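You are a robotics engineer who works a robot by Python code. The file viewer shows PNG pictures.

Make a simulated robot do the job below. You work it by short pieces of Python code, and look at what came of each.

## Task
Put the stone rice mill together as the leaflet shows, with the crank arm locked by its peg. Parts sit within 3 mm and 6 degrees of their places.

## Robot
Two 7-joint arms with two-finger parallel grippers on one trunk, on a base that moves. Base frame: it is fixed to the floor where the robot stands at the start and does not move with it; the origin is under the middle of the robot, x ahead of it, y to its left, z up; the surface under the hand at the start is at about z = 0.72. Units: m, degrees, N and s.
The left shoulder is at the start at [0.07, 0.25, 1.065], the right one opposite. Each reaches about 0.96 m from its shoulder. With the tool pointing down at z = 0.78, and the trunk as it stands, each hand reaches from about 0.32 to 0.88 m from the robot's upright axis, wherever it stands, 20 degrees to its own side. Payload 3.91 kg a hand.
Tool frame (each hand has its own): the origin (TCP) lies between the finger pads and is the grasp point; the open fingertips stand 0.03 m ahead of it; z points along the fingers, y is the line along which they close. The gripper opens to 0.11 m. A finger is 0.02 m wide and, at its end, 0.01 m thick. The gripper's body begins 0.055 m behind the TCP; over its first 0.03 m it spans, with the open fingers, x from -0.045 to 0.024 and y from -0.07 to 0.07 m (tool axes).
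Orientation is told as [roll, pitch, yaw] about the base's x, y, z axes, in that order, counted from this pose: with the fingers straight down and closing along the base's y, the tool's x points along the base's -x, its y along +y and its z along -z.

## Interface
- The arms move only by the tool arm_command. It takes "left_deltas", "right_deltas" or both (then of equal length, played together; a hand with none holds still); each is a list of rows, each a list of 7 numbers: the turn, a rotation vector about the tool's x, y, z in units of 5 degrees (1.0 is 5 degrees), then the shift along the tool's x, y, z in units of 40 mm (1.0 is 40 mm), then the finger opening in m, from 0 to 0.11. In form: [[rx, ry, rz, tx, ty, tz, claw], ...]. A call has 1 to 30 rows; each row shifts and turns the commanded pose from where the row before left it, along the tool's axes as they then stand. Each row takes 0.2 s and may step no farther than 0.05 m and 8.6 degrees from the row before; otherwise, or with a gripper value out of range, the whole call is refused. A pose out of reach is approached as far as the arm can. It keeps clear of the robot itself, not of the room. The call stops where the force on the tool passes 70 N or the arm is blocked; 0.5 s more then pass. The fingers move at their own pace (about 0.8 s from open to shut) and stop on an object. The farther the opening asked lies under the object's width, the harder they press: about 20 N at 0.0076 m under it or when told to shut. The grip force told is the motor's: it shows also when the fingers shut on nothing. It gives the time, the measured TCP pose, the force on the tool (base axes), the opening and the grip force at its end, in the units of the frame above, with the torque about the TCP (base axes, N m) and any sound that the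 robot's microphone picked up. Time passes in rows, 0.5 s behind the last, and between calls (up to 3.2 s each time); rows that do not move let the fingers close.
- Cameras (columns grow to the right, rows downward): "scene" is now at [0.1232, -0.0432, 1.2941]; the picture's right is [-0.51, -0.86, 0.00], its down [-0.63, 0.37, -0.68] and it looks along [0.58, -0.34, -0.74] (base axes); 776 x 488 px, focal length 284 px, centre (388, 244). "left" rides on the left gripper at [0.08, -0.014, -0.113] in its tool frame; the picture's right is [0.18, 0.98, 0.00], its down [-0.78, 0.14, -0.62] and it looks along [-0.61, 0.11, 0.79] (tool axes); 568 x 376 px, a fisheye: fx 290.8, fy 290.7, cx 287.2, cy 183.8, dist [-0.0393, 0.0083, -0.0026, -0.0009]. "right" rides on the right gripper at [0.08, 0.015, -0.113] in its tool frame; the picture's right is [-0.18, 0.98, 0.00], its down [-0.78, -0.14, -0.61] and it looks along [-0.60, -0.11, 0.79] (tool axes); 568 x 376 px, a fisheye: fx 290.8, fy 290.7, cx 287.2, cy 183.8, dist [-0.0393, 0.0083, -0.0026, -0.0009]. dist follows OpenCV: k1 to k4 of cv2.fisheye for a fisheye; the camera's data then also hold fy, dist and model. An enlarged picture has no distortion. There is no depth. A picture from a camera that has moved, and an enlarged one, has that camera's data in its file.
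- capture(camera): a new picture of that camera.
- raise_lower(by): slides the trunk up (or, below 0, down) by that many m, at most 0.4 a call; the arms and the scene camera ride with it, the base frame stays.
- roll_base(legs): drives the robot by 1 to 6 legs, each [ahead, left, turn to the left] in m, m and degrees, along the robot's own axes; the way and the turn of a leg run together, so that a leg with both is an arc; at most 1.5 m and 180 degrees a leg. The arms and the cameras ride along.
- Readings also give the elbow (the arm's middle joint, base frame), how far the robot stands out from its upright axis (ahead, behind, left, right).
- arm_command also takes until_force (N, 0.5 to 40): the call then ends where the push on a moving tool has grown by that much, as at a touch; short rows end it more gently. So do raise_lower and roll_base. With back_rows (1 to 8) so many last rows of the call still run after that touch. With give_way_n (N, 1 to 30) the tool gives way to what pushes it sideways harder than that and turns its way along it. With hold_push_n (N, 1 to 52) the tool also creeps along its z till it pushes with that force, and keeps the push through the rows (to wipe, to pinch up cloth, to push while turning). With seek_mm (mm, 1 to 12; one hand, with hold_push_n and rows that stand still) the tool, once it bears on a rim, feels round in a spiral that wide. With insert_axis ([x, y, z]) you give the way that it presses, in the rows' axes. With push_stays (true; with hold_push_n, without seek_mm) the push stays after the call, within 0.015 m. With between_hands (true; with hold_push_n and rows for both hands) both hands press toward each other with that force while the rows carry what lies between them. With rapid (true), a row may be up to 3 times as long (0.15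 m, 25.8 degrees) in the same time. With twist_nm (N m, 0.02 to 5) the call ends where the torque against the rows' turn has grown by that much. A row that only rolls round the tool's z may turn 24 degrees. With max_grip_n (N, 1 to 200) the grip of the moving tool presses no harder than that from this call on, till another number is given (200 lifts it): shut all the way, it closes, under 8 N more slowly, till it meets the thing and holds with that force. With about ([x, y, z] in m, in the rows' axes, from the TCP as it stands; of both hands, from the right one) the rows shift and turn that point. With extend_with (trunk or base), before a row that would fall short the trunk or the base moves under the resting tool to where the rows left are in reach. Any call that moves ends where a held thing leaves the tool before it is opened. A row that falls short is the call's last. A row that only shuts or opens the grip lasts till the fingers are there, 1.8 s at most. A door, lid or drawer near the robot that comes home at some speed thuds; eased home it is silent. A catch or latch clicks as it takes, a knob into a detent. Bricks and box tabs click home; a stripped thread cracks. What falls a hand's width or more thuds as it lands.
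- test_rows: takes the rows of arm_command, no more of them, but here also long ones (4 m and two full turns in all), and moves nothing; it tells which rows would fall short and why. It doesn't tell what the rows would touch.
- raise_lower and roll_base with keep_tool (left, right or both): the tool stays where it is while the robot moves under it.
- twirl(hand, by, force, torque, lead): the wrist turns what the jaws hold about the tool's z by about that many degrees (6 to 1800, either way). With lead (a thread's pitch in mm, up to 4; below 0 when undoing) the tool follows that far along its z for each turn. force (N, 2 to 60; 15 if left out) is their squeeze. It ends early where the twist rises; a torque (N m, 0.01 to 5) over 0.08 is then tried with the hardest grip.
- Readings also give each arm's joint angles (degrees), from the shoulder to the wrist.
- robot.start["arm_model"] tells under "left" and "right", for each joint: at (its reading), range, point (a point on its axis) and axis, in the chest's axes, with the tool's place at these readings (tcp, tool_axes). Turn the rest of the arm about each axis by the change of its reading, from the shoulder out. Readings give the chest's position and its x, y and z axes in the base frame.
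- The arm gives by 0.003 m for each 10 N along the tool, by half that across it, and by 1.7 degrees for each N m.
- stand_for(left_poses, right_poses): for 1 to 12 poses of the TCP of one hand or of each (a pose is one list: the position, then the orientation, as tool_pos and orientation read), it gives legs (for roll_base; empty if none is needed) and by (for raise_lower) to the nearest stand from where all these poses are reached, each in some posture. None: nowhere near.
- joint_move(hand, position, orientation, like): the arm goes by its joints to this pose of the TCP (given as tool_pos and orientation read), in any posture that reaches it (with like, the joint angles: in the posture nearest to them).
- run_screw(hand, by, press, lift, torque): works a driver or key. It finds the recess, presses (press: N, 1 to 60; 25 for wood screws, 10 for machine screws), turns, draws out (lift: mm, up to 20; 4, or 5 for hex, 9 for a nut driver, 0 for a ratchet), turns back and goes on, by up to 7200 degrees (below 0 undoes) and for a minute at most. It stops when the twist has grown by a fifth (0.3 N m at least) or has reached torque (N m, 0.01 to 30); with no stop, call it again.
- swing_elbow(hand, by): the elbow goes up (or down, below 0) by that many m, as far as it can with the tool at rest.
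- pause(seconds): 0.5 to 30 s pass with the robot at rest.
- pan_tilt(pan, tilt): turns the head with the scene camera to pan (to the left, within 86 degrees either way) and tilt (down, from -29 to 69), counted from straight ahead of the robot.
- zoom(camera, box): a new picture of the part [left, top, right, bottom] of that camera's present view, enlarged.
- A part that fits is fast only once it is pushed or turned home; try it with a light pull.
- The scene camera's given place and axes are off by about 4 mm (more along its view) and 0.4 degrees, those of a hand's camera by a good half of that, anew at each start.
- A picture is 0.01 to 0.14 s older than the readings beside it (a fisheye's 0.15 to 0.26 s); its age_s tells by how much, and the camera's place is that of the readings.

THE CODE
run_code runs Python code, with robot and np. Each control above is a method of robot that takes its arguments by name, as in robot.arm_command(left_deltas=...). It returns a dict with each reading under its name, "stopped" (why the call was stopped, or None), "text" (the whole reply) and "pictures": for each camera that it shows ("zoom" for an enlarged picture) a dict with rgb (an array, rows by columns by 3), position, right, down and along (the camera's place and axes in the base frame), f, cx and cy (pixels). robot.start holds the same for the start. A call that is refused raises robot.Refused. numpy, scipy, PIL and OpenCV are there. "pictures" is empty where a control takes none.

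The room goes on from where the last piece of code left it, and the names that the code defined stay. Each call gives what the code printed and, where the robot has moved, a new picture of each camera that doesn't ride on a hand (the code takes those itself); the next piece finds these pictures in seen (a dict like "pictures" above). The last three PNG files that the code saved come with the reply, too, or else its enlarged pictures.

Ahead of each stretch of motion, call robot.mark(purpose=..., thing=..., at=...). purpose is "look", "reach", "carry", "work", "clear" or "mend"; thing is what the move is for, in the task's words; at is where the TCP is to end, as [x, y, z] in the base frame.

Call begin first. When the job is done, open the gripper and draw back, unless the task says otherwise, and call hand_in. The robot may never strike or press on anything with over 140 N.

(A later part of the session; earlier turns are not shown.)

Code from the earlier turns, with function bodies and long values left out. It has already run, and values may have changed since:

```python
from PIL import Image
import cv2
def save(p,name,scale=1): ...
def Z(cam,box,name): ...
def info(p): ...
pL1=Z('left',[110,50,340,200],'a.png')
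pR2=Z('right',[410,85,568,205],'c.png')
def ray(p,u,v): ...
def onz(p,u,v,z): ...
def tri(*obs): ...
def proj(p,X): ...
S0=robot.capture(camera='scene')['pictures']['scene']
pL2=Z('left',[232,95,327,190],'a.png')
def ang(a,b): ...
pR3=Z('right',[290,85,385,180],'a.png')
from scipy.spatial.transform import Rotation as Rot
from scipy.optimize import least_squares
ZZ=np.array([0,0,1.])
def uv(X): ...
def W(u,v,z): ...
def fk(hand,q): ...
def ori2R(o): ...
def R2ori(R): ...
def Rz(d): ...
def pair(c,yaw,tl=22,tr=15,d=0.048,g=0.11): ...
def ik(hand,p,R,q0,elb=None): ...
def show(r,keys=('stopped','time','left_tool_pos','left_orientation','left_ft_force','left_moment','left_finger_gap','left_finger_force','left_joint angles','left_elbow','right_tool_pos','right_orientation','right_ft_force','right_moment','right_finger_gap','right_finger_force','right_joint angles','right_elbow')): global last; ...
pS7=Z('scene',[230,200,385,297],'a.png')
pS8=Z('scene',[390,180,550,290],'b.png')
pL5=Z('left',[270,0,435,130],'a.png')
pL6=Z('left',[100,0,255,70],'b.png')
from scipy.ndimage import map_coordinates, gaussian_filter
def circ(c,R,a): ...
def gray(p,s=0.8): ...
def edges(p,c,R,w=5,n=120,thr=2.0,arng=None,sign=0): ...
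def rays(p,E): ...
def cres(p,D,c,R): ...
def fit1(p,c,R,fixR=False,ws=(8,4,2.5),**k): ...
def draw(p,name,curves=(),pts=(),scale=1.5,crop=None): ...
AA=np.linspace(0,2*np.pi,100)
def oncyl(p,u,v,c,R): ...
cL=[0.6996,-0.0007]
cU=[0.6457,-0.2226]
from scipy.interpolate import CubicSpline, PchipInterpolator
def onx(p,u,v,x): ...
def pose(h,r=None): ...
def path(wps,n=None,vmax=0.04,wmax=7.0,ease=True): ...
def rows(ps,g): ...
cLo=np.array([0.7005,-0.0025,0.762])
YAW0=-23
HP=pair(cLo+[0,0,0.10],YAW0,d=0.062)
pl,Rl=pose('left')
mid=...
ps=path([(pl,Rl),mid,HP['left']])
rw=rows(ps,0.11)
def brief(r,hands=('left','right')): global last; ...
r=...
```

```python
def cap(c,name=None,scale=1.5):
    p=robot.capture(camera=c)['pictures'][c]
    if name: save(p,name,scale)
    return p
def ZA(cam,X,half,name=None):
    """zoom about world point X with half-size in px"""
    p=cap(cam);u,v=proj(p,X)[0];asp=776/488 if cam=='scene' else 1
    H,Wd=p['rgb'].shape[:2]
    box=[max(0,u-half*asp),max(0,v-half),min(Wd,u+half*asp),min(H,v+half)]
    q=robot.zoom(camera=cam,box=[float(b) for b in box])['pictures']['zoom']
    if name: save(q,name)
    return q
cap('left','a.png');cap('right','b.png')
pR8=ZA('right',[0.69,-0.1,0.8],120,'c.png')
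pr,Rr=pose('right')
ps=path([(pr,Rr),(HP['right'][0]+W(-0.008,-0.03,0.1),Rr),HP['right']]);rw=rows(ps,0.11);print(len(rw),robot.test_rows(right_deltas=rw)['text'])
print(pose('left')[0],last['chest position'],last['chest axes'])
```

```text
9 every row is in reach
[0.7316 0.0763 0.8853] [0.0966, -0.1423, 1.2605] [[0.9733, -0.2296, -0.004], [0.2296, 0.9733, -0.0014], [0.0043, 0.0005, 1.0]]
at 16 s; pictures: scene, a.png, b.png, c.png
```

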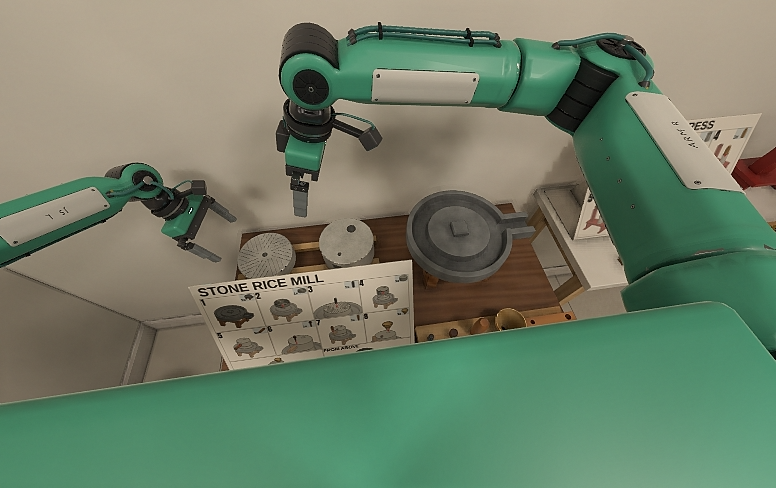

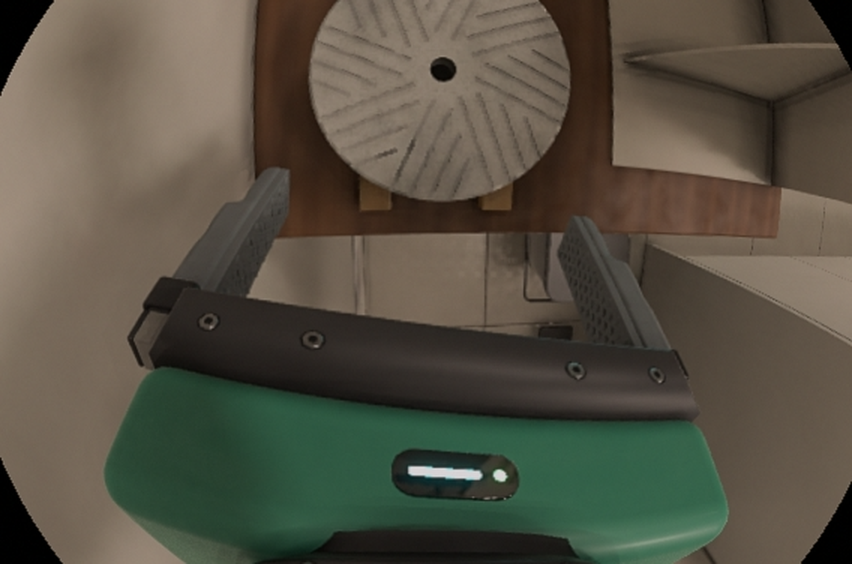

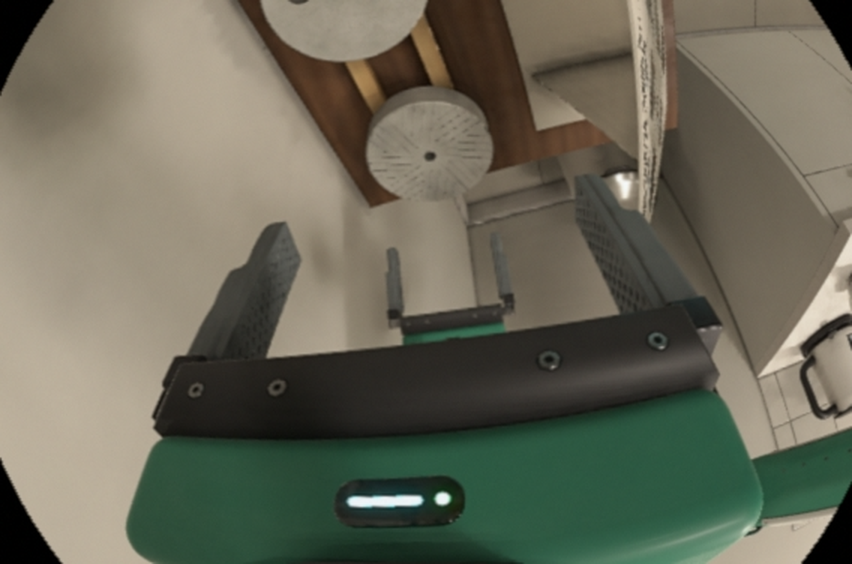

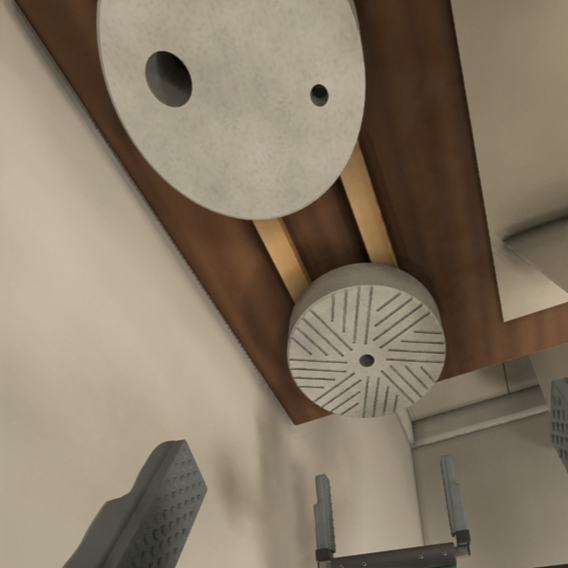

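```python
pL8=ZA('left',[0.70,0,0.785],110,'a.png')
pL9=ZA('left',[0.70,0,0.785],45,'b.png')
for p in (pL8,pR8): print([x for i,x in enumerate(fit1(p,[0.701,-0.002,0.785],0.075,ws=(12,5,3))) if i!=2])
robot.mark(purpose='reach',thing='lower stone (right hand)',at=HP['right'][0].tolist())
r=robot.arm_command(right_deltas=rw);brief(r);print('err',pose('right')[0]-HP['right'][0])
pR9=ZA('right',[0.70,0,0.77],130,'c.png')
```

```text
[array([0.7016, 0.0004, 0.785 ]), np.float64(0.07315077345620889), 1.597852229734409e-05]
[array([0.7006, 0.0005, 0.785 ]), np.float64(0.07492268449179679), 0.00022099984549263374]
stopped: None t 18.0 {"right joints allow a turn about the tool's z of": [190.0, -170.0]}
left uv [0.6965 0.2364 0.8853] xyz [0.7316, 0.0762, 0.8853] ori [0.0, 22.2, 67.1] F [0.2, -0.2, 0.3] M [0.01, 0.02, -0.02] gap 0.1099 0.0 
   q [72.9, 60.5, -95.8, 89.2, -75.6, 62.8, -78.4] elb [0.4009 0.4672 1.2006]
right uv [0.6668 0.0746 0.8865] xyz [0.6668, -0.075, 0.8865] ori [0.3, -14.8, 67.3] F [0.8, -0.7, 0.3] M [-0.04, 0.01, 0.01] gap 0.1101 0.1 
   q [72.3, -3.4, -96.4, 73.9, 74.6, -65.3, -1.0] elb [ 0.5686 -0.3268  1.1402]
err [-0.0027  0.0006 -0.0019]
at 18 s; pictures: scene, a.png, b.png, c.png
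```

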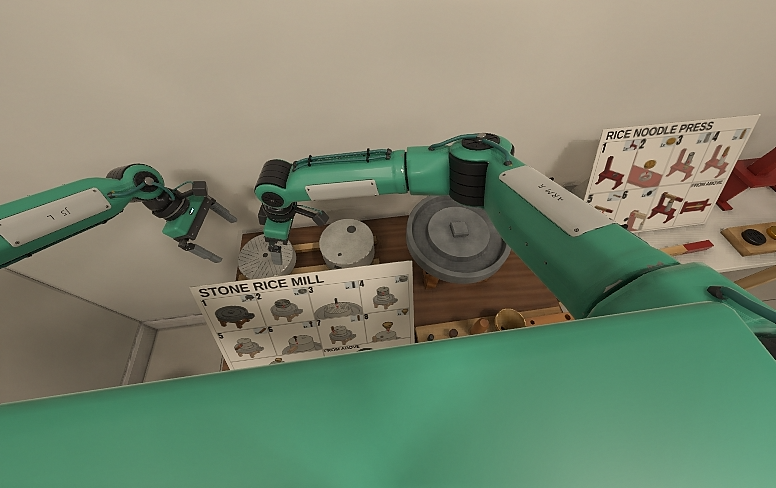

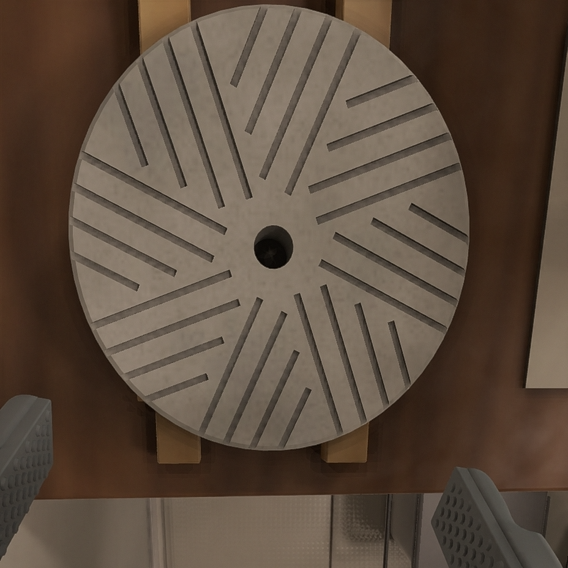

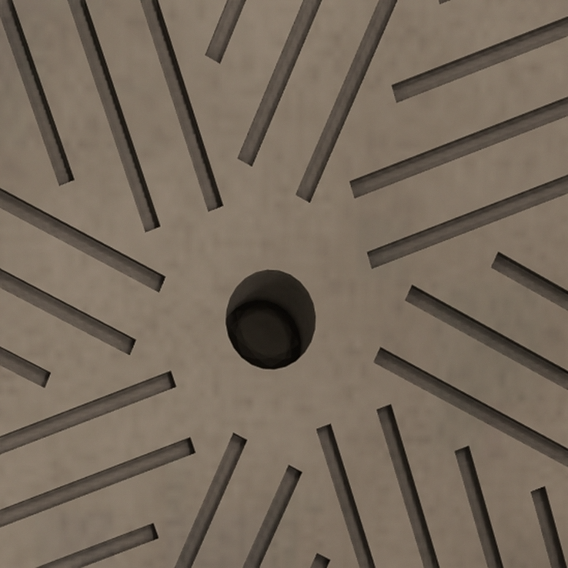

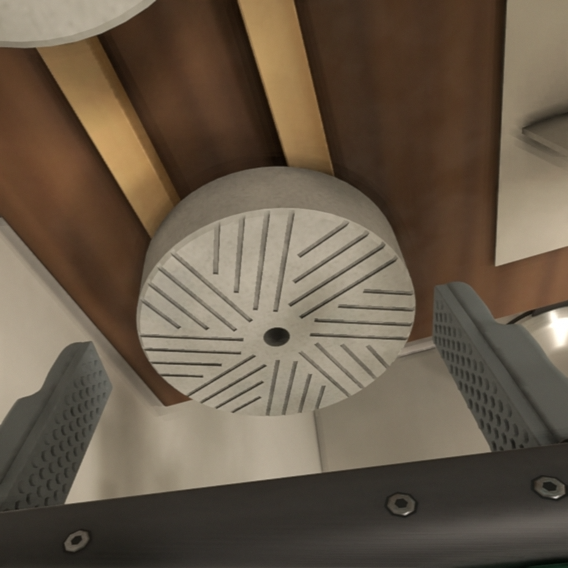

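```python
def hole(p,X,R,**k):
    c,R,E,m=fit1(p,X,R,ws=(8,4,2.5),sign=1,**k);return c,R,proj(p,c)[0]
obs=[]
for p in (pL9,pR9,pR8):
    c,R,px=hole(p,[0.7015,0.0003,0.785],0.0068);print(c,R,px);obs.append((p,*px))
print(tri(*obs[:2]),tri(*obs))
def chest(r=None):
    r=r or last;return np.array(r['chest position']),np.array(r['chest axes']).T
def sim(hand,ps,q=None):
    c,A=chest();q=np.array(last[hand+'_joint angles']) if q is None else q.copy();out=[]
    for p,R in ps:
        p=A.T@(p-c);R=A.T@R
        for it in range(12):
            t,Rr,P=fk(hand,q);e=np.r_[p-t,Rot.from_matrix(R@Rr.T).as_rotvec()];J=np.zeros((6,7))
            for j in range(7):
                dq=q.copy();dq[j]+=0.01;t2,R2,_=fk(hand,dq);J[:,j]=np.r_[t2-t,Rot.from_matrix(R2@Rr.T).as_rotvec()]/0.01
            q=q+np.linalg.pinv(J)@e
            if np.linalg.norm(e)<1e-4:break
        P=np.array([uv(A@x+c) for x in fk(hand,q)[2]]);ts=np.linspace(0,1,30)[:,None]
        seg=np.r_[P[1]+(P[3]-P[1])*ts,P[3]+(P[5]-P[3])*ts]
        cl=np.min(np.sqrt((seg[:,0]-0.505)**2+(seg[:,2]-0.99)**2+np.maximum(0,abs(seg[:,1])-0.21)**2))
        out.append((q.copy(),P[3],cl))
    return out
o=sim('right',ps,np.array([89.4,15.1,-84.2,103.8,88.3,-80.7,8.7]));print(o[-1])
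cLo=np.array([0.7013,0.0003,0.763]);GP=pair(cLo,YAW0,d=0.058)
o=sim('right',path([pose('right'),GP['right']]));print(o[0],o[-1])
```

```text
[0.7013 0.0001 0.785 ] 0.0072135059756009475 [270.3437 319.4321]
[ 0.6994 -0.0028  0.785 ] 0.006935893630021005 [276.165  336.7032]
[0.7016 0.0019 0.785 ] 0.00693507033308856 [366.3713 360.3564]
(array([ 0.7008, -0.0004,  0.7821]), [0.0001, 0.0001]) (array([0.7011, 0.0003, 0.7839]), [0.0004, 0.0018, 0.002])
(array([ 72.5136,  -3.4997, -96.4704,  73.1195,  74.9957, -64.8457,
        -1.4446]), array([ 0.5695, -0.3259,  1.1423]), np.float64(0.16004076328505773))
(array([ 72.1443,  -3.5183, -96.2832,  73.1847,  74.9514, -65.1812,
        -1.8015]), array([ 0.5687, -0.3258,  1.1399]), np.float64(0.1577257932332265)) (array([  64.3148,   -7.5241, -100.0018,   61.1571,   71.8562,  -57.6903,
         -7.0991]), array([ 0.5443, -0.2983,  1.0901]), np.float64(0.09863464163961787))
at 18 s; pictures: none, as the robot has not moved
```

```python
def both(tg,n=None,**k):
    n=n or max(len(path([pose(h),tg[h]],**k))-1 for h in tg)
    return {h+'_deltas':rows(path([pose(h),tg[h]],n=n,**k),0.11) for h in tg}
def corners(r=None):
    out={}
    for h,sg in (('left',1),('right',-1)):
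        p,R=pose(h,r);g=(r or last)[h+'_finger_gap']/2
        out[h]=np.array([p+R@np.array([sg*0.01,s*g,0.03]) for s in (-1,1)])
    return out
def middle(r=None):
    c=corners(r);return (c['left'].mean(0)+c['right'].mean(0))/2
def about(X):
    p,R=pose('right');return (R.T@(X-p)).tolist()
d=both(GP,vmax=0.025);t=robot.test_rows(**d)['text'];print(t)
robot.mark(purpose='reach',thing='lower stone (both hands)',at=GP['right'][0].tolist())
r=robot.arm_command(**d);brief(r);print(corners(),middle())
cap('right','a.png');cap('left','b.png')
```

```text
every row is in reach
stopped: None t 20.1 {"left joints allow a turn about the tool's z of": [80.0, -270.0], "right joints allow a turn about the tool's z of": [190.0, -160.0]}
left uv [0.6986 0.2333 0.7882] xyz [0.7329, 0.0727, 0.7882] ori [0.0, 22.2, 67.1] F [-0.2, -0.1, -0.4] M [0.03, -0.01, -0.02] gap 0.1099 0.1 
   q [64.1, 54.6, -96.2, 79.9, -76.0, 55.7, -84.1] elb [0.4191 0.4434 1.1521]
right uv [0.6728 0.0804 0.7898] xyz [0.6739, -0.0707, 0.7898] ori [0.0, -14.8, 67.0] F [-0.2, -0.3, 0.2] M [0.01, 0.01, -0.02] gap 0.1101 0.1 
   q [64.8, -7.3, -100.1, 62.2, 71.5, -58.2, -6.1] elb [ 0.5445 -0.3019  1.0896]
{'left': array([[0.7755, 0.0323, 0.7642],
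       [0.6743, 0.0751, 0.7642]]), 'right': array([[ 0.7313, -0.0763,  0.7633],
       [ 0.63  , -0.0332,  0.7633]])} [ 0.7028 -0.0005  0.7638]
at 20 s; pictures: scene, a.png, b.png
```

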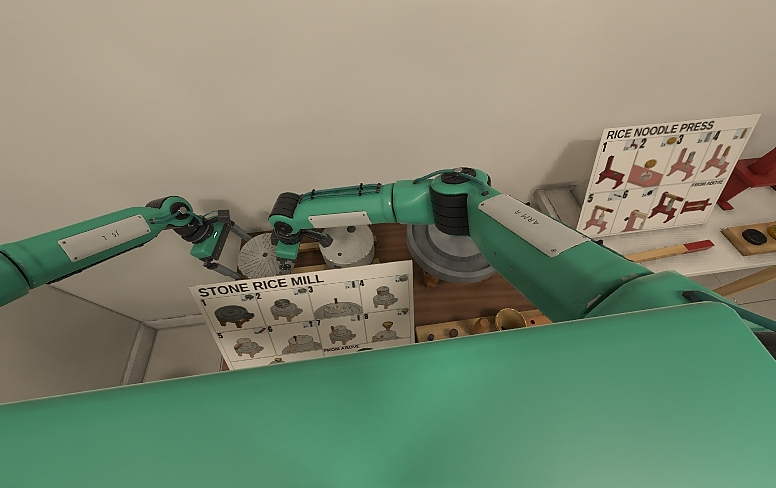

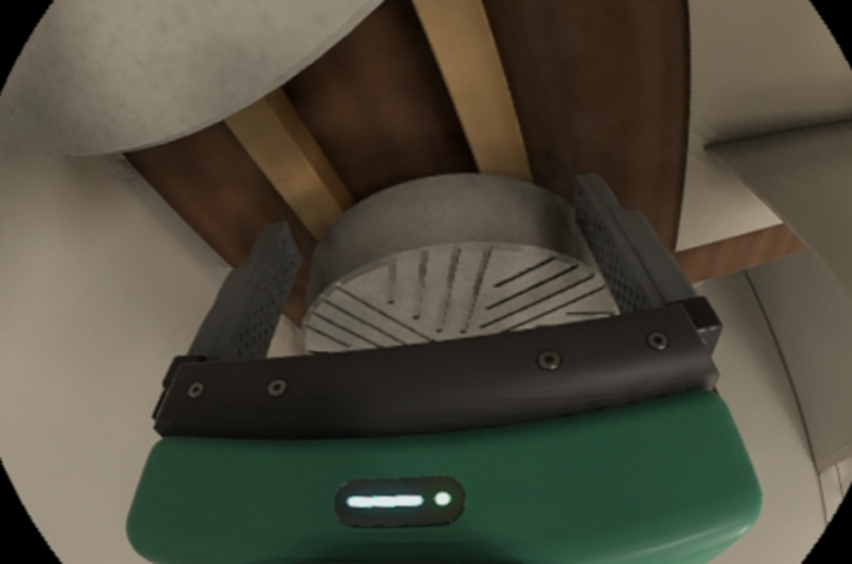

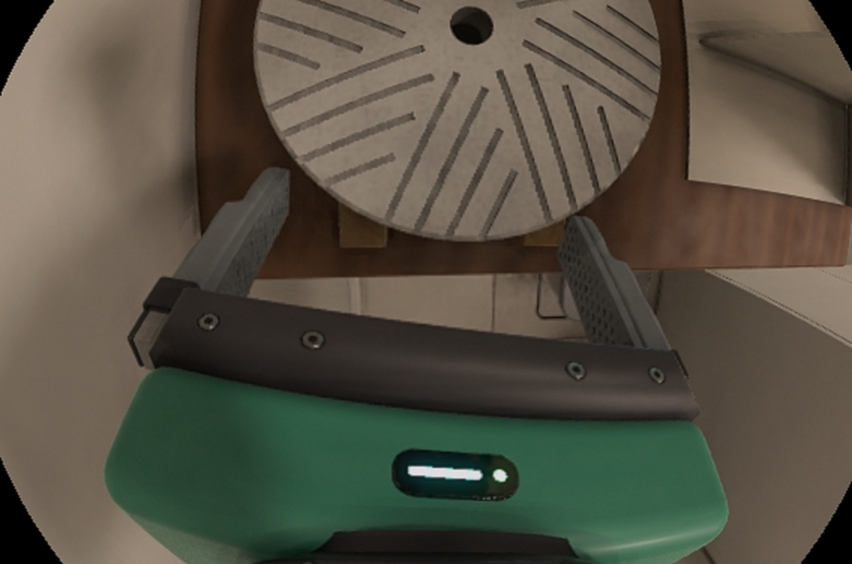

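```python
def rigid(wps,X,F,n=None,vmax=0.02,wmax=3.0,test=False,still=0,**k):
    """carry: wps = list of (shift of the middle point, rotation matrix about it), relative to now"""
    ps=path([(X,np.eye(3))]+[(X+np.array(d),Q) for d,Q in wps],n=n,vmax=vmax,wmax=wmax)
    d={}
    for h in ('left','right'):
        R=pose(h)[1];d[h+'_deltas']=rows([(p,Q@R) for p,Q in ps],0.11)+[[0,0,0,0,0,0,0.11]]*still
    if test:
        d2={};
        for h in ('left','right'):
            p0,R=pose(h);pp=[(p+Q@(p0-X),Q@R) for p,Q in ps];d2[h+'_deltas']=rows(pp,0.11)
            o=sim(h,pp);print(h,'q',np.round(o[-1][0]),'elb',o[-1][1],'minclear',round(min(x[2] for x in o),3))
        print(len(ps)-1,robot.test_rows(**d2)['text']);return
    return robot.arm_command(**d,between_hands=True,hold_push_n=F,about=about(X),**k)
I3=np.eye(3)
robot.mark(purpose='reach',thing='lower stone: squeeze it between both hands',at=(pose('right')[0]+0.007*(Rz(YAW0)@[0,1,0])).tolist())
r=rigid([(Rz(YAW0)@np.array([-0.002,0,0]),I3)],middle(),35,n=2,still=6);show(r);print(corners(),middle())
cap('right','a.png');cap('left','b.png')
```

```text
time: 21.9
left_tool_pos: [0.7259, 0.0627, 0.7892]
left_orientation: [0.0, 19.8, 67.7]
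left_ft_force: [13.3, 28.5, -2.3]
left_mean force: [11.35, 21.54, -1.95]
left_moment: [0.75, -0.27, 0.07]
left_finger_gap: 0.1099
left_finger_force: 0.5
left_joint angles: [64.9, 54.2, -97.3, 82.4, -80.1, 54.9, -78.6]
left_elbow: [0.508, 0.3372, 1.1526]
right_tool_pos: [0.6758, -0.058, 0.7919]
right_orientation: [0.1, -12.2, 67.2]
right_ft_force: [-22.4, -33.3, 8.8]
right_mean force: [-18.46, -26.15, 7.31]
right_moment: [-0.78, 0.47, 0.36]
right_finger_gap: 0.1102
right_finger_force: 0.1
right_joint angles: [64.6, -10.7, -99.7, 57.3, 72.7, -60.9, -8.2]
right_elbow: [0.4645, -0.3894, 1.0888]
left joints allow a turn about the tool's z of: [90.0, -270.0]
right joints allow a turn about the tool's z of: [190.0, -160.0]
trunk travel left (down, up): [-0.697, 0.243]
robot x, y, heading: [0.0942, -0.1429, -13.3]
stands out: [0.645, 0.29, 0.638, 0.318]
chest position: [0.0948, -0.1416, 1.2619]
chest axes: [[0.9733, -0.2296, -0.0027], [0.2296, 0.9733, -0.0012], [0.0029, 0.0005, 1.0]]
head pan, tilt: [-8.1, 58.0]
{'left': array([[0.7693, 0.0237, 0.7644],
       [0.6676, 0.0654, 0.7644]]), 'right': array([[ 0.7328, -0.0645,  0.7646],
       [ 0.6312, -0.0218,  0.7648]])} [0.7002 0.0007 0.7645]
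at 22 s; pictures: scene, a.png, b.png
```

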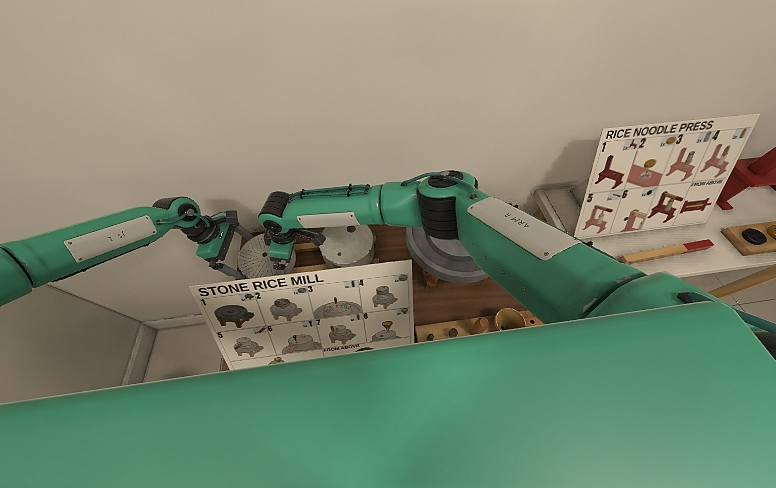

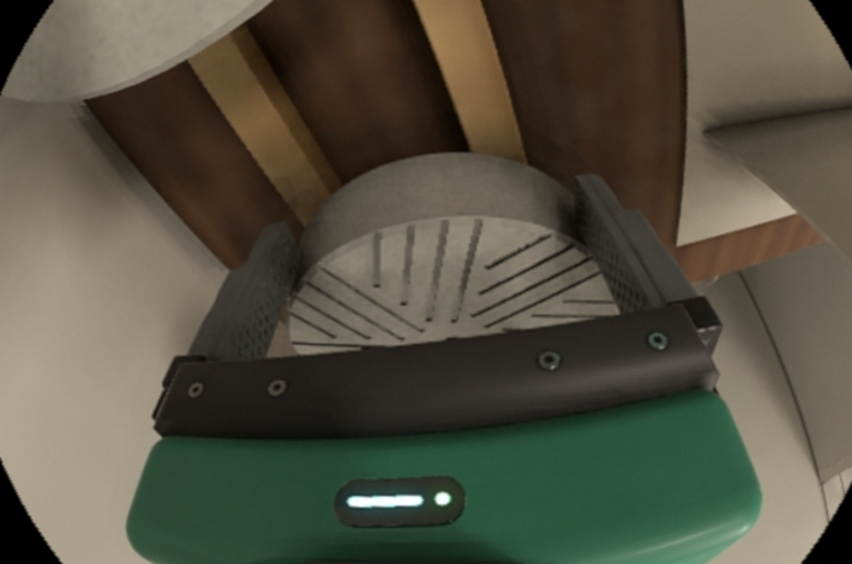

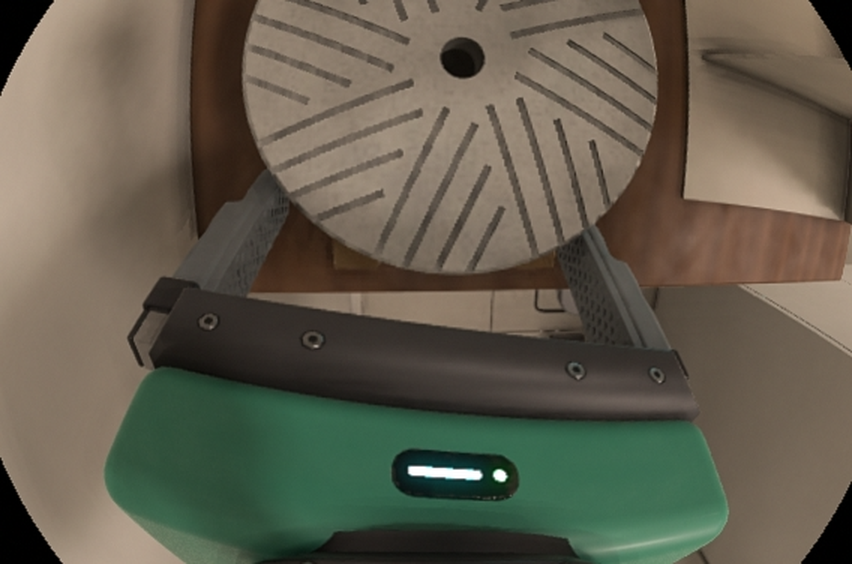

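```python
RC={h:GP[h][1].copy() for h in GP}
def rigid(wps,X,F,n=None,vmax=0.02,wmax=3.0,test=False,still=0,**k):
    ps=path([(X,np.eye(3))]+[(X+np.array(d),Q) for d,Q in wps],n=n,vmax=vmax,wmax=wmax)
    if test:
        d2={}
        for h in ('left','right'):
            p0,R=pose(h)[0],RC[h];pp=[(p+Q@(p0-X),Q@R) for p,Q in ps];d2[h+'_deltas']=rows(pp,0.11)
            o=sim(h,pp);print(h,'q',np.round(o[-1][0]),'elb',o[-1][1],'minclear',round(min(x[2] for x in o),3))
        print(len(ps)-1,robot.test_rows(**d2)['text']);return
    d={h+'_deltas':rows([(p,Q@RC[h]) for p,Q in ps],0.11)+[[0,0,0,0,0,0,0.11]]*still for h in RC}
    r=robot.arm_command(**d,between_hands=True,hold_push_n=F,about=(RC['right'].T@(X-pose('right')[0])).tolist(),**k)
    if r['stopped'] is None:
        for h in RC: RC[h]=ps[-1][1]@RC[h]
    return r
def st2(r):
    brief(r);print('middle',middle(),uv(middle()),'sumF',np.array(r['left_ft_force'])+np.array(r['right_ft_force']),'sep',np.linalg.norm(corners()['left'].mean(0)-corners()['right'].mean(0)))
robot.mark(purpose='carry',thing='lower stone',at=[0.52,-0.57,0.93])
r=rigid([([0,0,0.03],I3)],middle(),38,vmax=0.01,still=0);st2(r)
cap('right','a.png');cap('left','b.png')
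```

```text
stopped: None t 23.4 {"left joints allow a turn about the tool's z of": [90.0, -250.0], "right joints allow a turn about the tool's z of": [190.0, -160.0]}
left uv [0.696  0.2214 0.8174] xyz [0.7278, 0.0617, 0.8174] ori [-0.2, 19.2, 67.6] F [17.8, 32.6, -5.5] M [0.93, -0.46, 0.1] gap 0.11 0.3 
   q [67.4, 56.2, -96.9, 86.3, -81.5, 57.1, -75.7] elb [0.4148 0.4532 1.1693]
right uv [0.6745 0.0949 0.8105] xyz [0.6788, -0.0569, 0.8105] ori [0.1, -11.8, 67.2] F [-18.4, -32.7, -10.3] M [-1.09, 0.51, 0.47] gap 0.1102 0.1 
   q [66.3, -10.1, -98.8, 60.1, 72.6, -63.1, -6.6] elb [ 0.5478 -0.2865  1.1024]
middle [0.7027 0.0008 0.7878] [0.6851 0.1565 0.7878] sumF [ -0.6  -0.1 -15.8] sep 0.09354190927400413
at 23 s; pictures: scene, a.png, b.png
```

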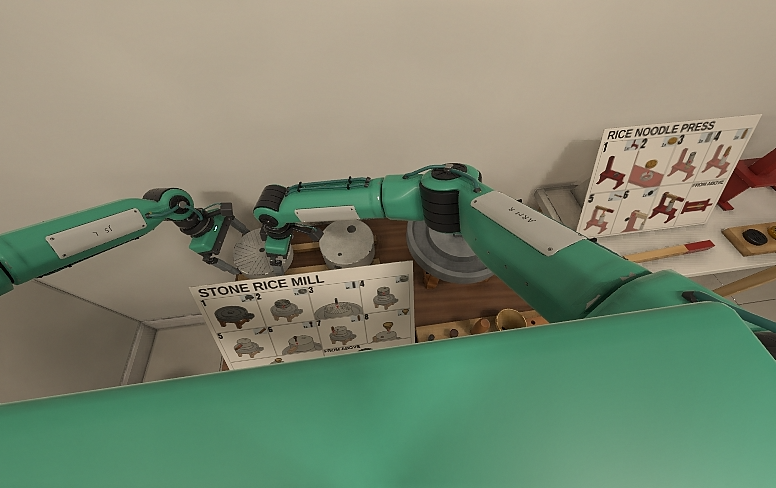

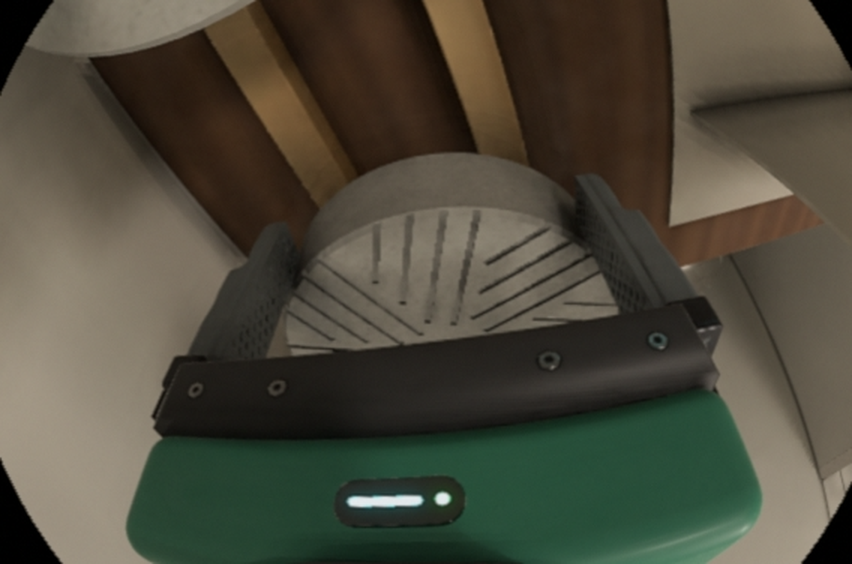

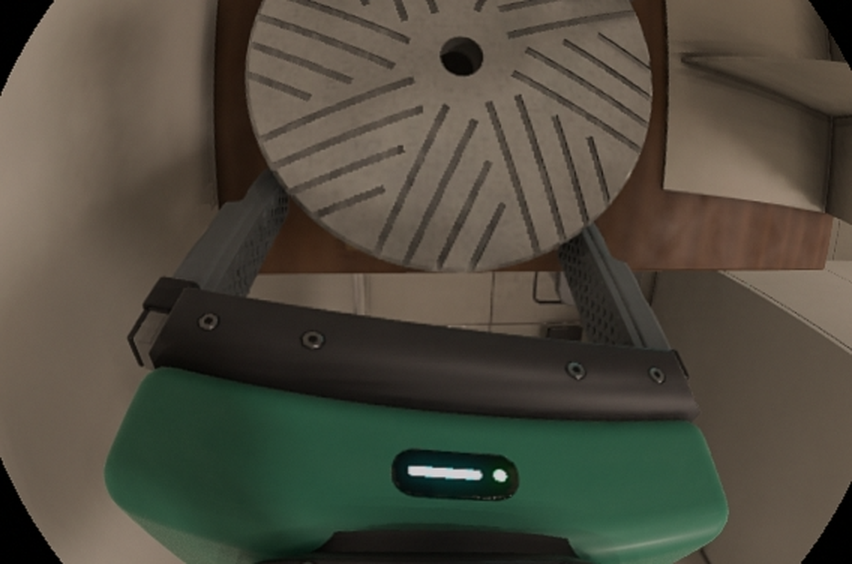

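```python
def rectify(p,c,R3,half=0.085,res=0.00025):
    n=int(2*half/res);g=(np.arange(n)-(n-1)/2)*res
    X,Y=np.meshgrid(g,-g);P=np.array(c)+np.stack([X.ravel(),Y.ravel(),0*X.ravel()],1)@np.array(R3).T
    q=proj(p,P).astype(np.float32)
    return cv2.remap(np.asarray(p['rgb']).astype(np.uint8),q[:,0].reshape(n,n),q[:,1].reshape(n,n),cv2.INTER_CUBIC)
for z in (0.785,0.782):
    print(z,[x for i,x in enumerate(fit1(pL8,[0.701,0,z],0.0735,ws=(5,3))) if i!=2])
T0=rectify(pL8,[0.7013,0.0001,0.782],Rz(6.4));Image.fromarray(T0).resize((1020,1020)).save('a.png')
pL10=ZA('left',middle()+[0,0,0.02],165,'b.png');pR10=ZA('right',middle(),130,'c.png')
```

```text
0.785 [array([0.7015, 0.0004, 0.785 ]), np.float64(0.07314720851010918), 2.2550601475990195e-05]
0.782 [array([ 0.7011, -0.0001,  0.782 ]), np.float64(0.07407950164811593), 8.392295996598187e-06]
at 23 s; pictures: a.png, b.png, c.png
```

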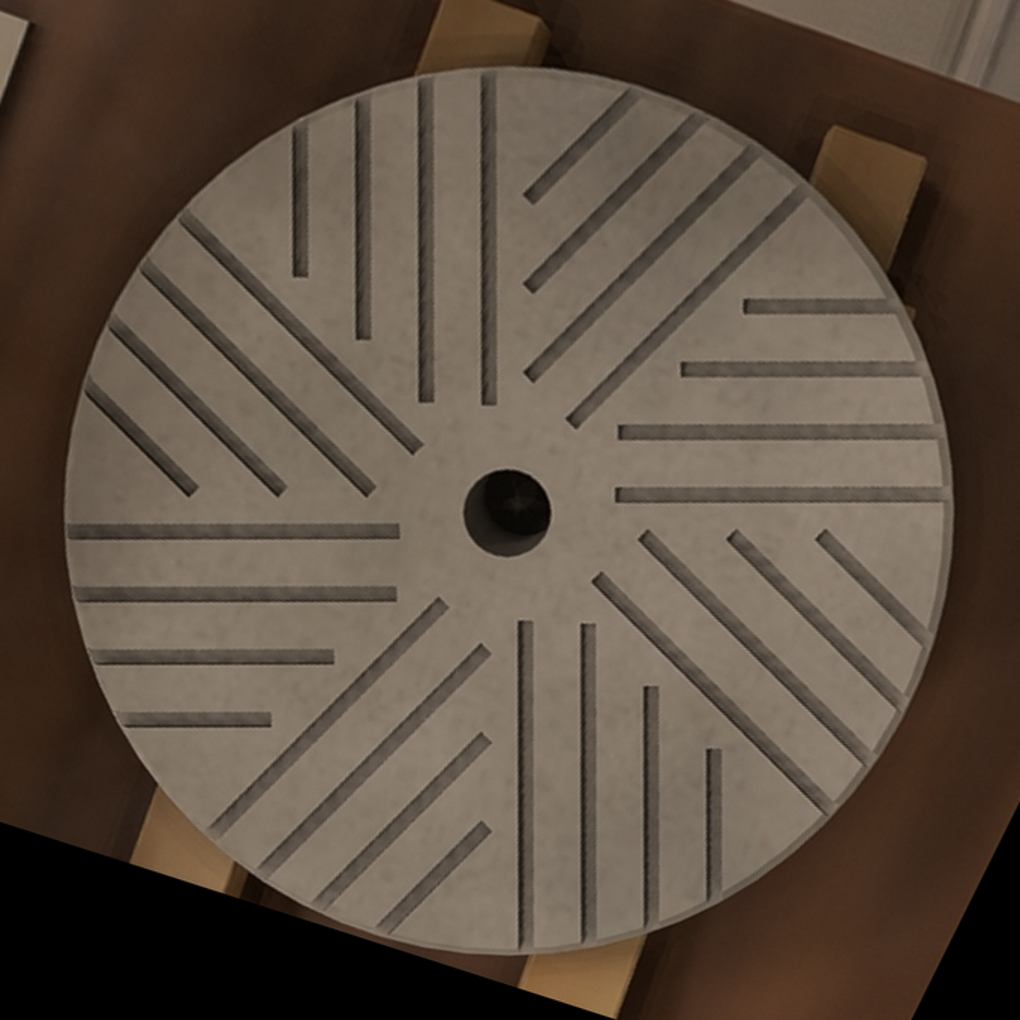

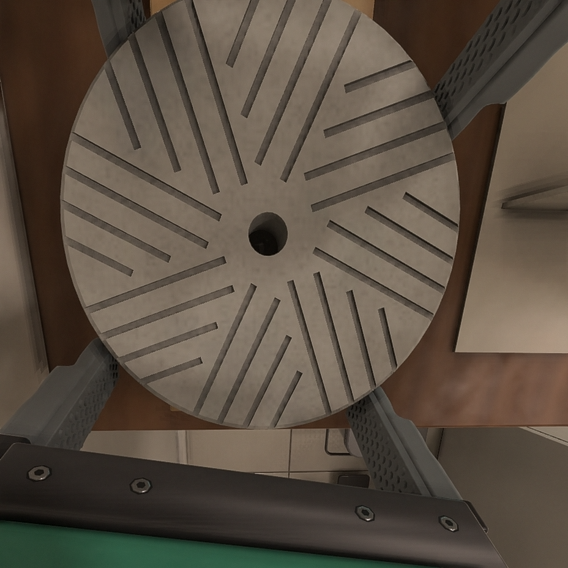

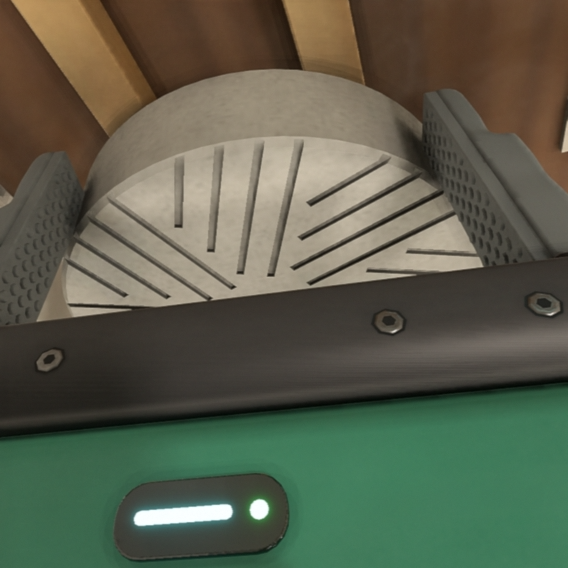

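```python
def groove_model():
    X=[];N=[]
    for k in range(8):
        Q=Rz(45*k)
        for off,s0 in ((.003,.018),(.0135,.0185),(.024,.029),(.0345,.0395)):
            s1=np.sqrt(.071**2-off**2)
            for s in np.arange(s0+.003,s1,.004):
                for sg in (-1,1): X.append(Q@[s,off+sg*.00125,0]);N.append(Q@[0,sg,0])
    return np.array(X),np.array(N)
GM=groove_model()
def find(p,X,N,w,thr=1.5,sign=1,G=None):
    """X pts, N in-plane normals (toward bright if sign=1; 0 any). returns idx, edge px, image normals"""
    G=gray(p,0.7) if G is None else G
    P=proj(p,X);Tn=N[:,3:] ;Nn=N[:,:3]
    T=proj(p,X+1e-4*Tn)-P;T/=np.linalg.norm(T,axis=1)[:,None]+1e-12;n=np.stack([T[:,1],-T[:,0]],1)
    n*=np.sign(np.sum(n*(proj(p,X+1e-4*Nn)-P),1))[:,None]
    ts=np.arange(-w,w+.01,0.25);H,Wd=G.shape[:2];v=0
    for k in (-1.5,0,1.5):
        xy=P[:,None]+ts[None,:,None]*n[:,None]+k*T[:,None]
        v=v+np.stack([map_coordinates(G[...,j],[xy[...,1],xy[...,0]],order=1) for j in range(3)],-1)/3
    d=np.gradient(v,0.25,axis=1);sign=np.broadcast_to(sign,(len(X),))
    g=np.where(sign[:,None]==0,np.linalg.norm(d,axis=2)/1.732,sign[:,None]*d.mean(2));j=g.argmax(1)
    ok=(g.max(1)>thr)&(j>0)&(j<len(ts)-1)&(P[:,0]>w+2)&(P[:,0]<Wd-w-2)&(P[:,1]>w+2)&(P[:,1]<H-w-2)
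    return np.where(ok)[0],(P+ts[j][:,None]*n)[ok],n[ok]
def fitpose(pics,X,N,T,c,R,ws=(8,5,3,2),free=(0,1,2,3,4,5),sign=1,thr=1.5,vis=None):
    c=np.array(c,float);R=np.array(R);Gs=[gray(p,0.7) for p in pics];free=list(free)
    for w in ws:
        ob=[]
        for p,G in zip(pics,Gs):
            i,E,n=find(p,c+X@R.T,np.c_[N@R.T,T@R.T],w,thr,sign,G)
            if vis is not None:
                m=vis(p,c+X[i]@R.T,E,i);i,E,n=i[m],E[m],n[m]
            ob.append((p,i,E,n))
        def un(x):
            y=np.zeros(6);y[free]=x;return c+y[:3]*1e-3,Rot.from_rotvec(np.radians(y[3:])).as_matrix()@R
        def f(x):
            c2,R2=un(x);return np.concatenate([np.sum((proj(p,c2+X[i]@R2.T)-E)*n,1) for p,i,E,n in ob])
        s=least_squares(f,np.zeros(len(free)),loss='cauchy',f_scale=max(0.5,w/4));c,R=un(s.x)
    return c,R,(len(s.fun),round(float(np.median(abs(s.fun))),2))
GT=np.cross(GM[1],ZZ)
def eul(R): return np.round(Rot.from_matrix(R).as_euler('xyz',degrees=True),2)
def fitlow(p,c,R,ws=(7,5,4,3,2,2),**k): return fitpose([p],GM[0],GM[1],GT,c,R,ws=ws,**k)
REF={}
for n,p,c in [('L8',pL8,[0.701,0,0.782]),('R9',pR9,[0.701,0,0.782]),('R8',pR8,[0.7011,0.0,0.785]),('L2',pL2,[0.6997,-0.0006,0.784]),('S7',pS7,[0.702,-0.003,0.784]),('L5',pL5,[0.698,-0.003,0.784])]:
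    c,R,e=fitlow(p,c,Rz(6.4));REF[n]=(c,R);print(n,c,eul(R),e)
s=Rz(YAW0)@[1,0,0]
c0=onz(pL10,267.5,234,0.808)
for p in (pL10,pR10):
    c,R,e=fitlow(p,c0,Rot.from_rotvec(np.radians(5)*s).as_matrix()@Rz(6.4),ws=(10,8,6,4,3,2,2));print(c,eul(R),R[:,2],e)
    if p is pL10: cS,RS=c,R
draw(pL10,'a.png',[circ([0,0,0],0.0735,AA)@RS.T+cS],proj(pL10,cS+GM[0]@RS.T),scale=1.5)
```

```text
L8 [ 0.7008 -0.0006  0.7813] [ 0.13 -0.02  6.49] (640, 0.25)
R9 [0.7011 0.0006 0.7812] [ 0.15 -0.12  6.3 ] (630, 0.23)
R8 [0.7011 0.0011 0.7865] [0.15 0.13 6.3 ] (640, 0.01)
L2 [ 0.7015 -0.0005  0.7829] [ 0.05 -0.17  6.51] (640, 0.25)
S7 [ 0.7009 -0.0033  0.7877] [-0.12 -0.14  6.33] (602, 0.02)
L5 [ 0.6998 -0.0008  0.7809] [ 0.05 -0.08  6.54] (640, 0.01)
[ 0.7007 -0.0018  0.8052] [ 4.39 -2.44  6.38] [-0.0336 -0.0807  0.9962] (636, 0.24)
[ 0.7032 -0.0007  0.8083] [ 4.39 -2.54  6.23] [-0.0356 -0.0808  0.9961] (279, 0.02)
at 23 s; pictures: a.png
```

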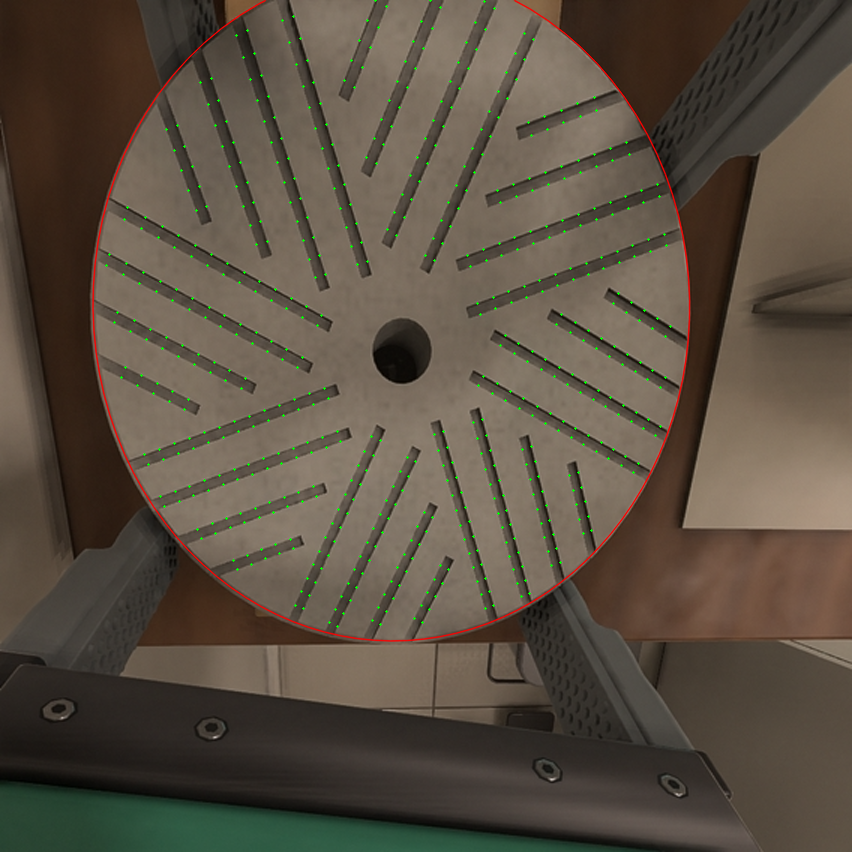

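```python
def circ_model(R,z,n=72,a0=0,a1=360,cx=0,cy=0):
    a=np.radians(np.linspace(a0,a1,n,endpoint=False));N=np.stack([np.cos(a),np.sin(a),0*a],1)
    return N*R+[cx,cy,z],N,np.cross(N,ZZ)
cB=np.array([0.5345,-0.4998,0.870])
Image.fromarray(np.hstack([rectify(pR3,cB+[0,0,0.012],Rz(-12.8),half=0.035,res=0.000125),rectify(pS8,[0.5338,-0.5025,0.884],Rz(-12.8),half=0.035,res=0.000125),rectify(pL6,[0.533,-0.499,0.882],Rz(-12.8),half=0.035,res=0.000125)])).point(lambda x:min(255,x*1.8)).save('a.png')
Image.fromarray(rectify(pS8,[0.5345,-0.5034,0.871],Rz(-12.8),half=0.21,res=0.0004)).save('b.png')
Qt=Rz(-12.7+45)@RS.T
X=middle();tgt=np.array([0.5345,-0.4998,0.928])
def part(Q,f): return Rot.from_rotvec(f*Rot.from_matrix(Q).as_rotvec()).as_matrix()
wps=[(W(0.68,0.125,0.875)-X,part(Qt,0.15)),(W(0.662,-0.06,0.935)-X,part(Qt,0.5)),(tgt-X,Qt)]
rigid(wps,X,38,vmax=0.03,test=True)
```

```text
left q [  76.    5.  -96.   95. -114.   59.   21.] elb [0.5837 0.1481 1.1594] minclear 0.156
right q [ 79.  61. -94. 107.  90. -73. -61.] elb [ 0.394  -0.7072  1.2215] minclear 0.109
23 every row is in reach
at 23 s; pictures: scene, a.png, b.png
```

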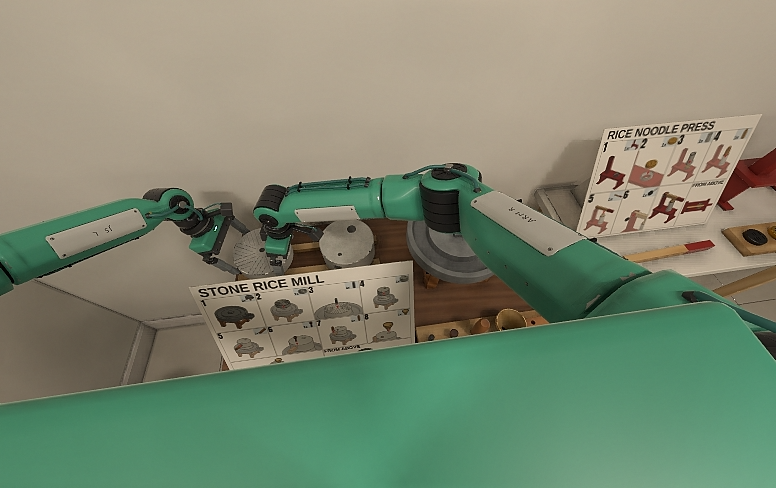

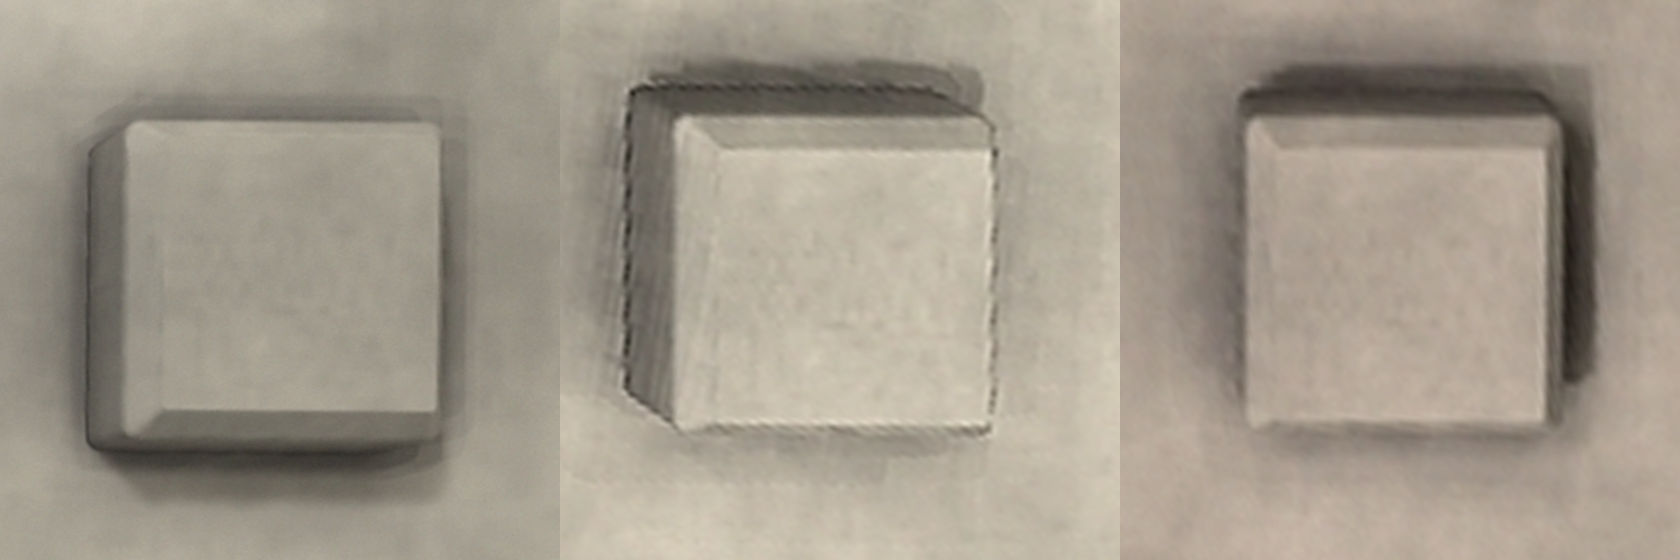

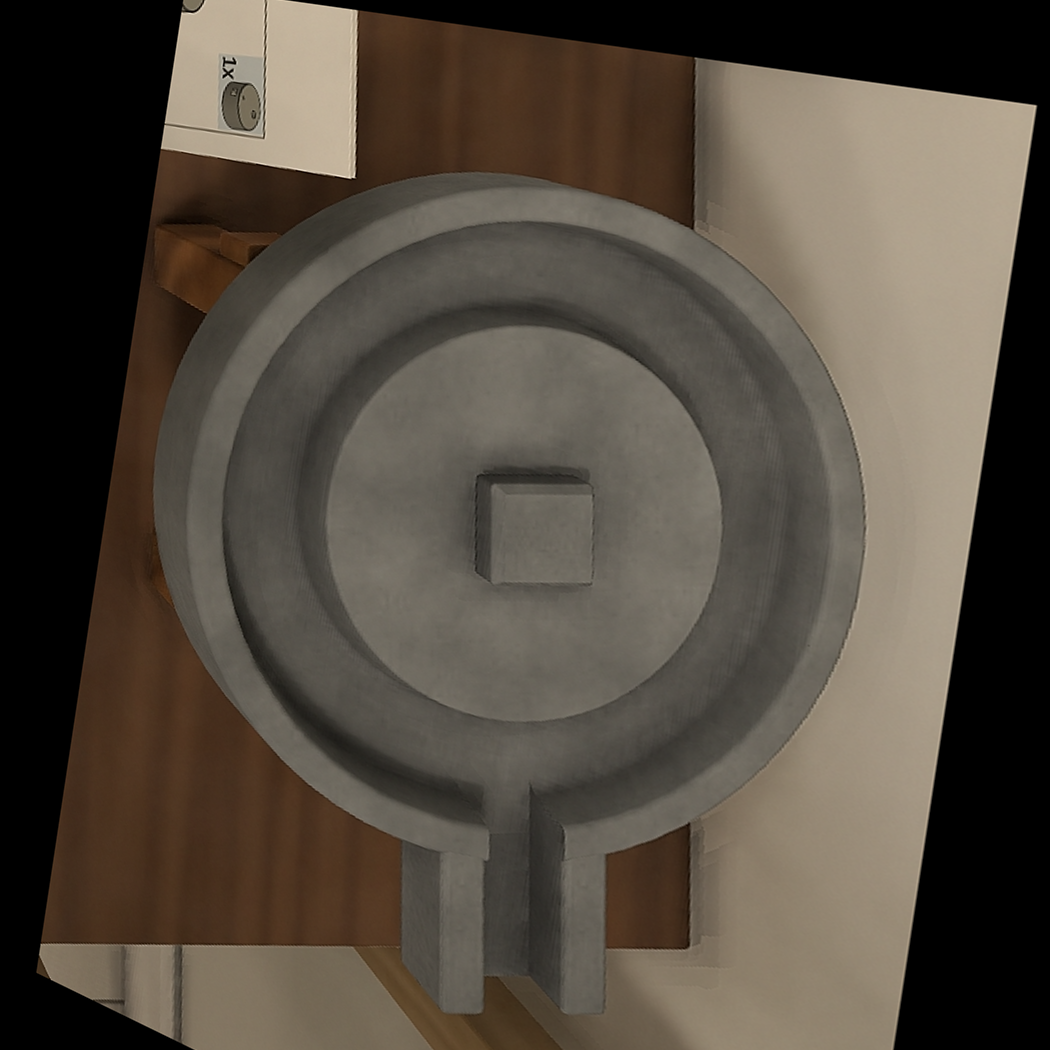

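```python
Qt=Rz(-13.0+45)@RS.T
wps=[(W(0.68,0.125,0.875)-X,part(Qt,0.15)),(W(0.662,-0.06,0.935)-X,part(Qt,0.5)),(tgt-X,Qt)]
pl0,Rl0=pose('left');relS=(Rl0.T@(cS-pl0),Rl0.T@RS)
robot.mark(purpose='carry',thing='lower stone',at=(tgt+Qt@(pose('right')[0]-X)).tolist())
r=rigid(wps,X,38,vmax=0.028);st2(r)
def lowpose(names=('a.png','b.png')):
    pl,Rl=pose('left');c0=pl+Rl@relS[0];R0=Rl@relS[1];out=[]
    for cam,half,nm in (('left',165,names[0]),('right',130,names[1])):
        p=ZA(cam,c0-[0,0,0.02*(cam=='right')],half,nm)
        c,R,e=fitlow(p,c0,R0,ws=(10,8,6,4,3,2,2));print(cam,c,eul(R),e);out.append((p,c,R))
    return out
o=lowpose()
pS9=ZA('scene',cB+[0,0,0.03],55,'c.png')
```

```text
stopped: None t 28.6 {"left joints allow a turn about the tool's z of": [190.0, -180.0], "right joints allow a turn about the tool's z of": [220.0, -110.0], 'the right wrist leant on something, up to 18 N': ''}
left uv [ 0.6319 -0.3494  0.9549] xyz [0.5388, -0.4807, 0.9549] ori [2.8, 28.2, 95.0] F [7.3, 6.8, -4.7] M [-0.91, 1.36, 0.4] gap 0.1099 0.0 
   q [72.2, 0.4, -90.3, 87.3, -113.2, 60.6, 16.2] elb [0.5731 0.1116 1.1421]
right uv [ 0.6404 -0.3876  0.9621] xyz [0.5386, -0.5198, 0.9621] ori [-0.3, -10.1, 92.4] F [-0.9, 0.1, -0.3] M [0.0, -0.01, 0.01] gap 0.1101 0.0 
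   q [73.5, 57.7, -86.3, 110.9, 85.8, -77.3, -53.4] elb [ 0.4063 -0.6995  1.1959]
middle [ 0.5387 -0.5042  0.9338] [ 0.6371 -0.3723  0.9338] sumF [ 6.4  6.9 -5. ] sep 0.001916041903558868
left [ 0.5434 -0.5475  0.957 ] [-5.5  25.18 27.25] (64, 0.66)
right [ 0.5426 -0.553   0.9579] [-6.23  4.06 31.31] (47, 0.7)
at 29 s; pictures: scene, a.png, b.png, c.png
```

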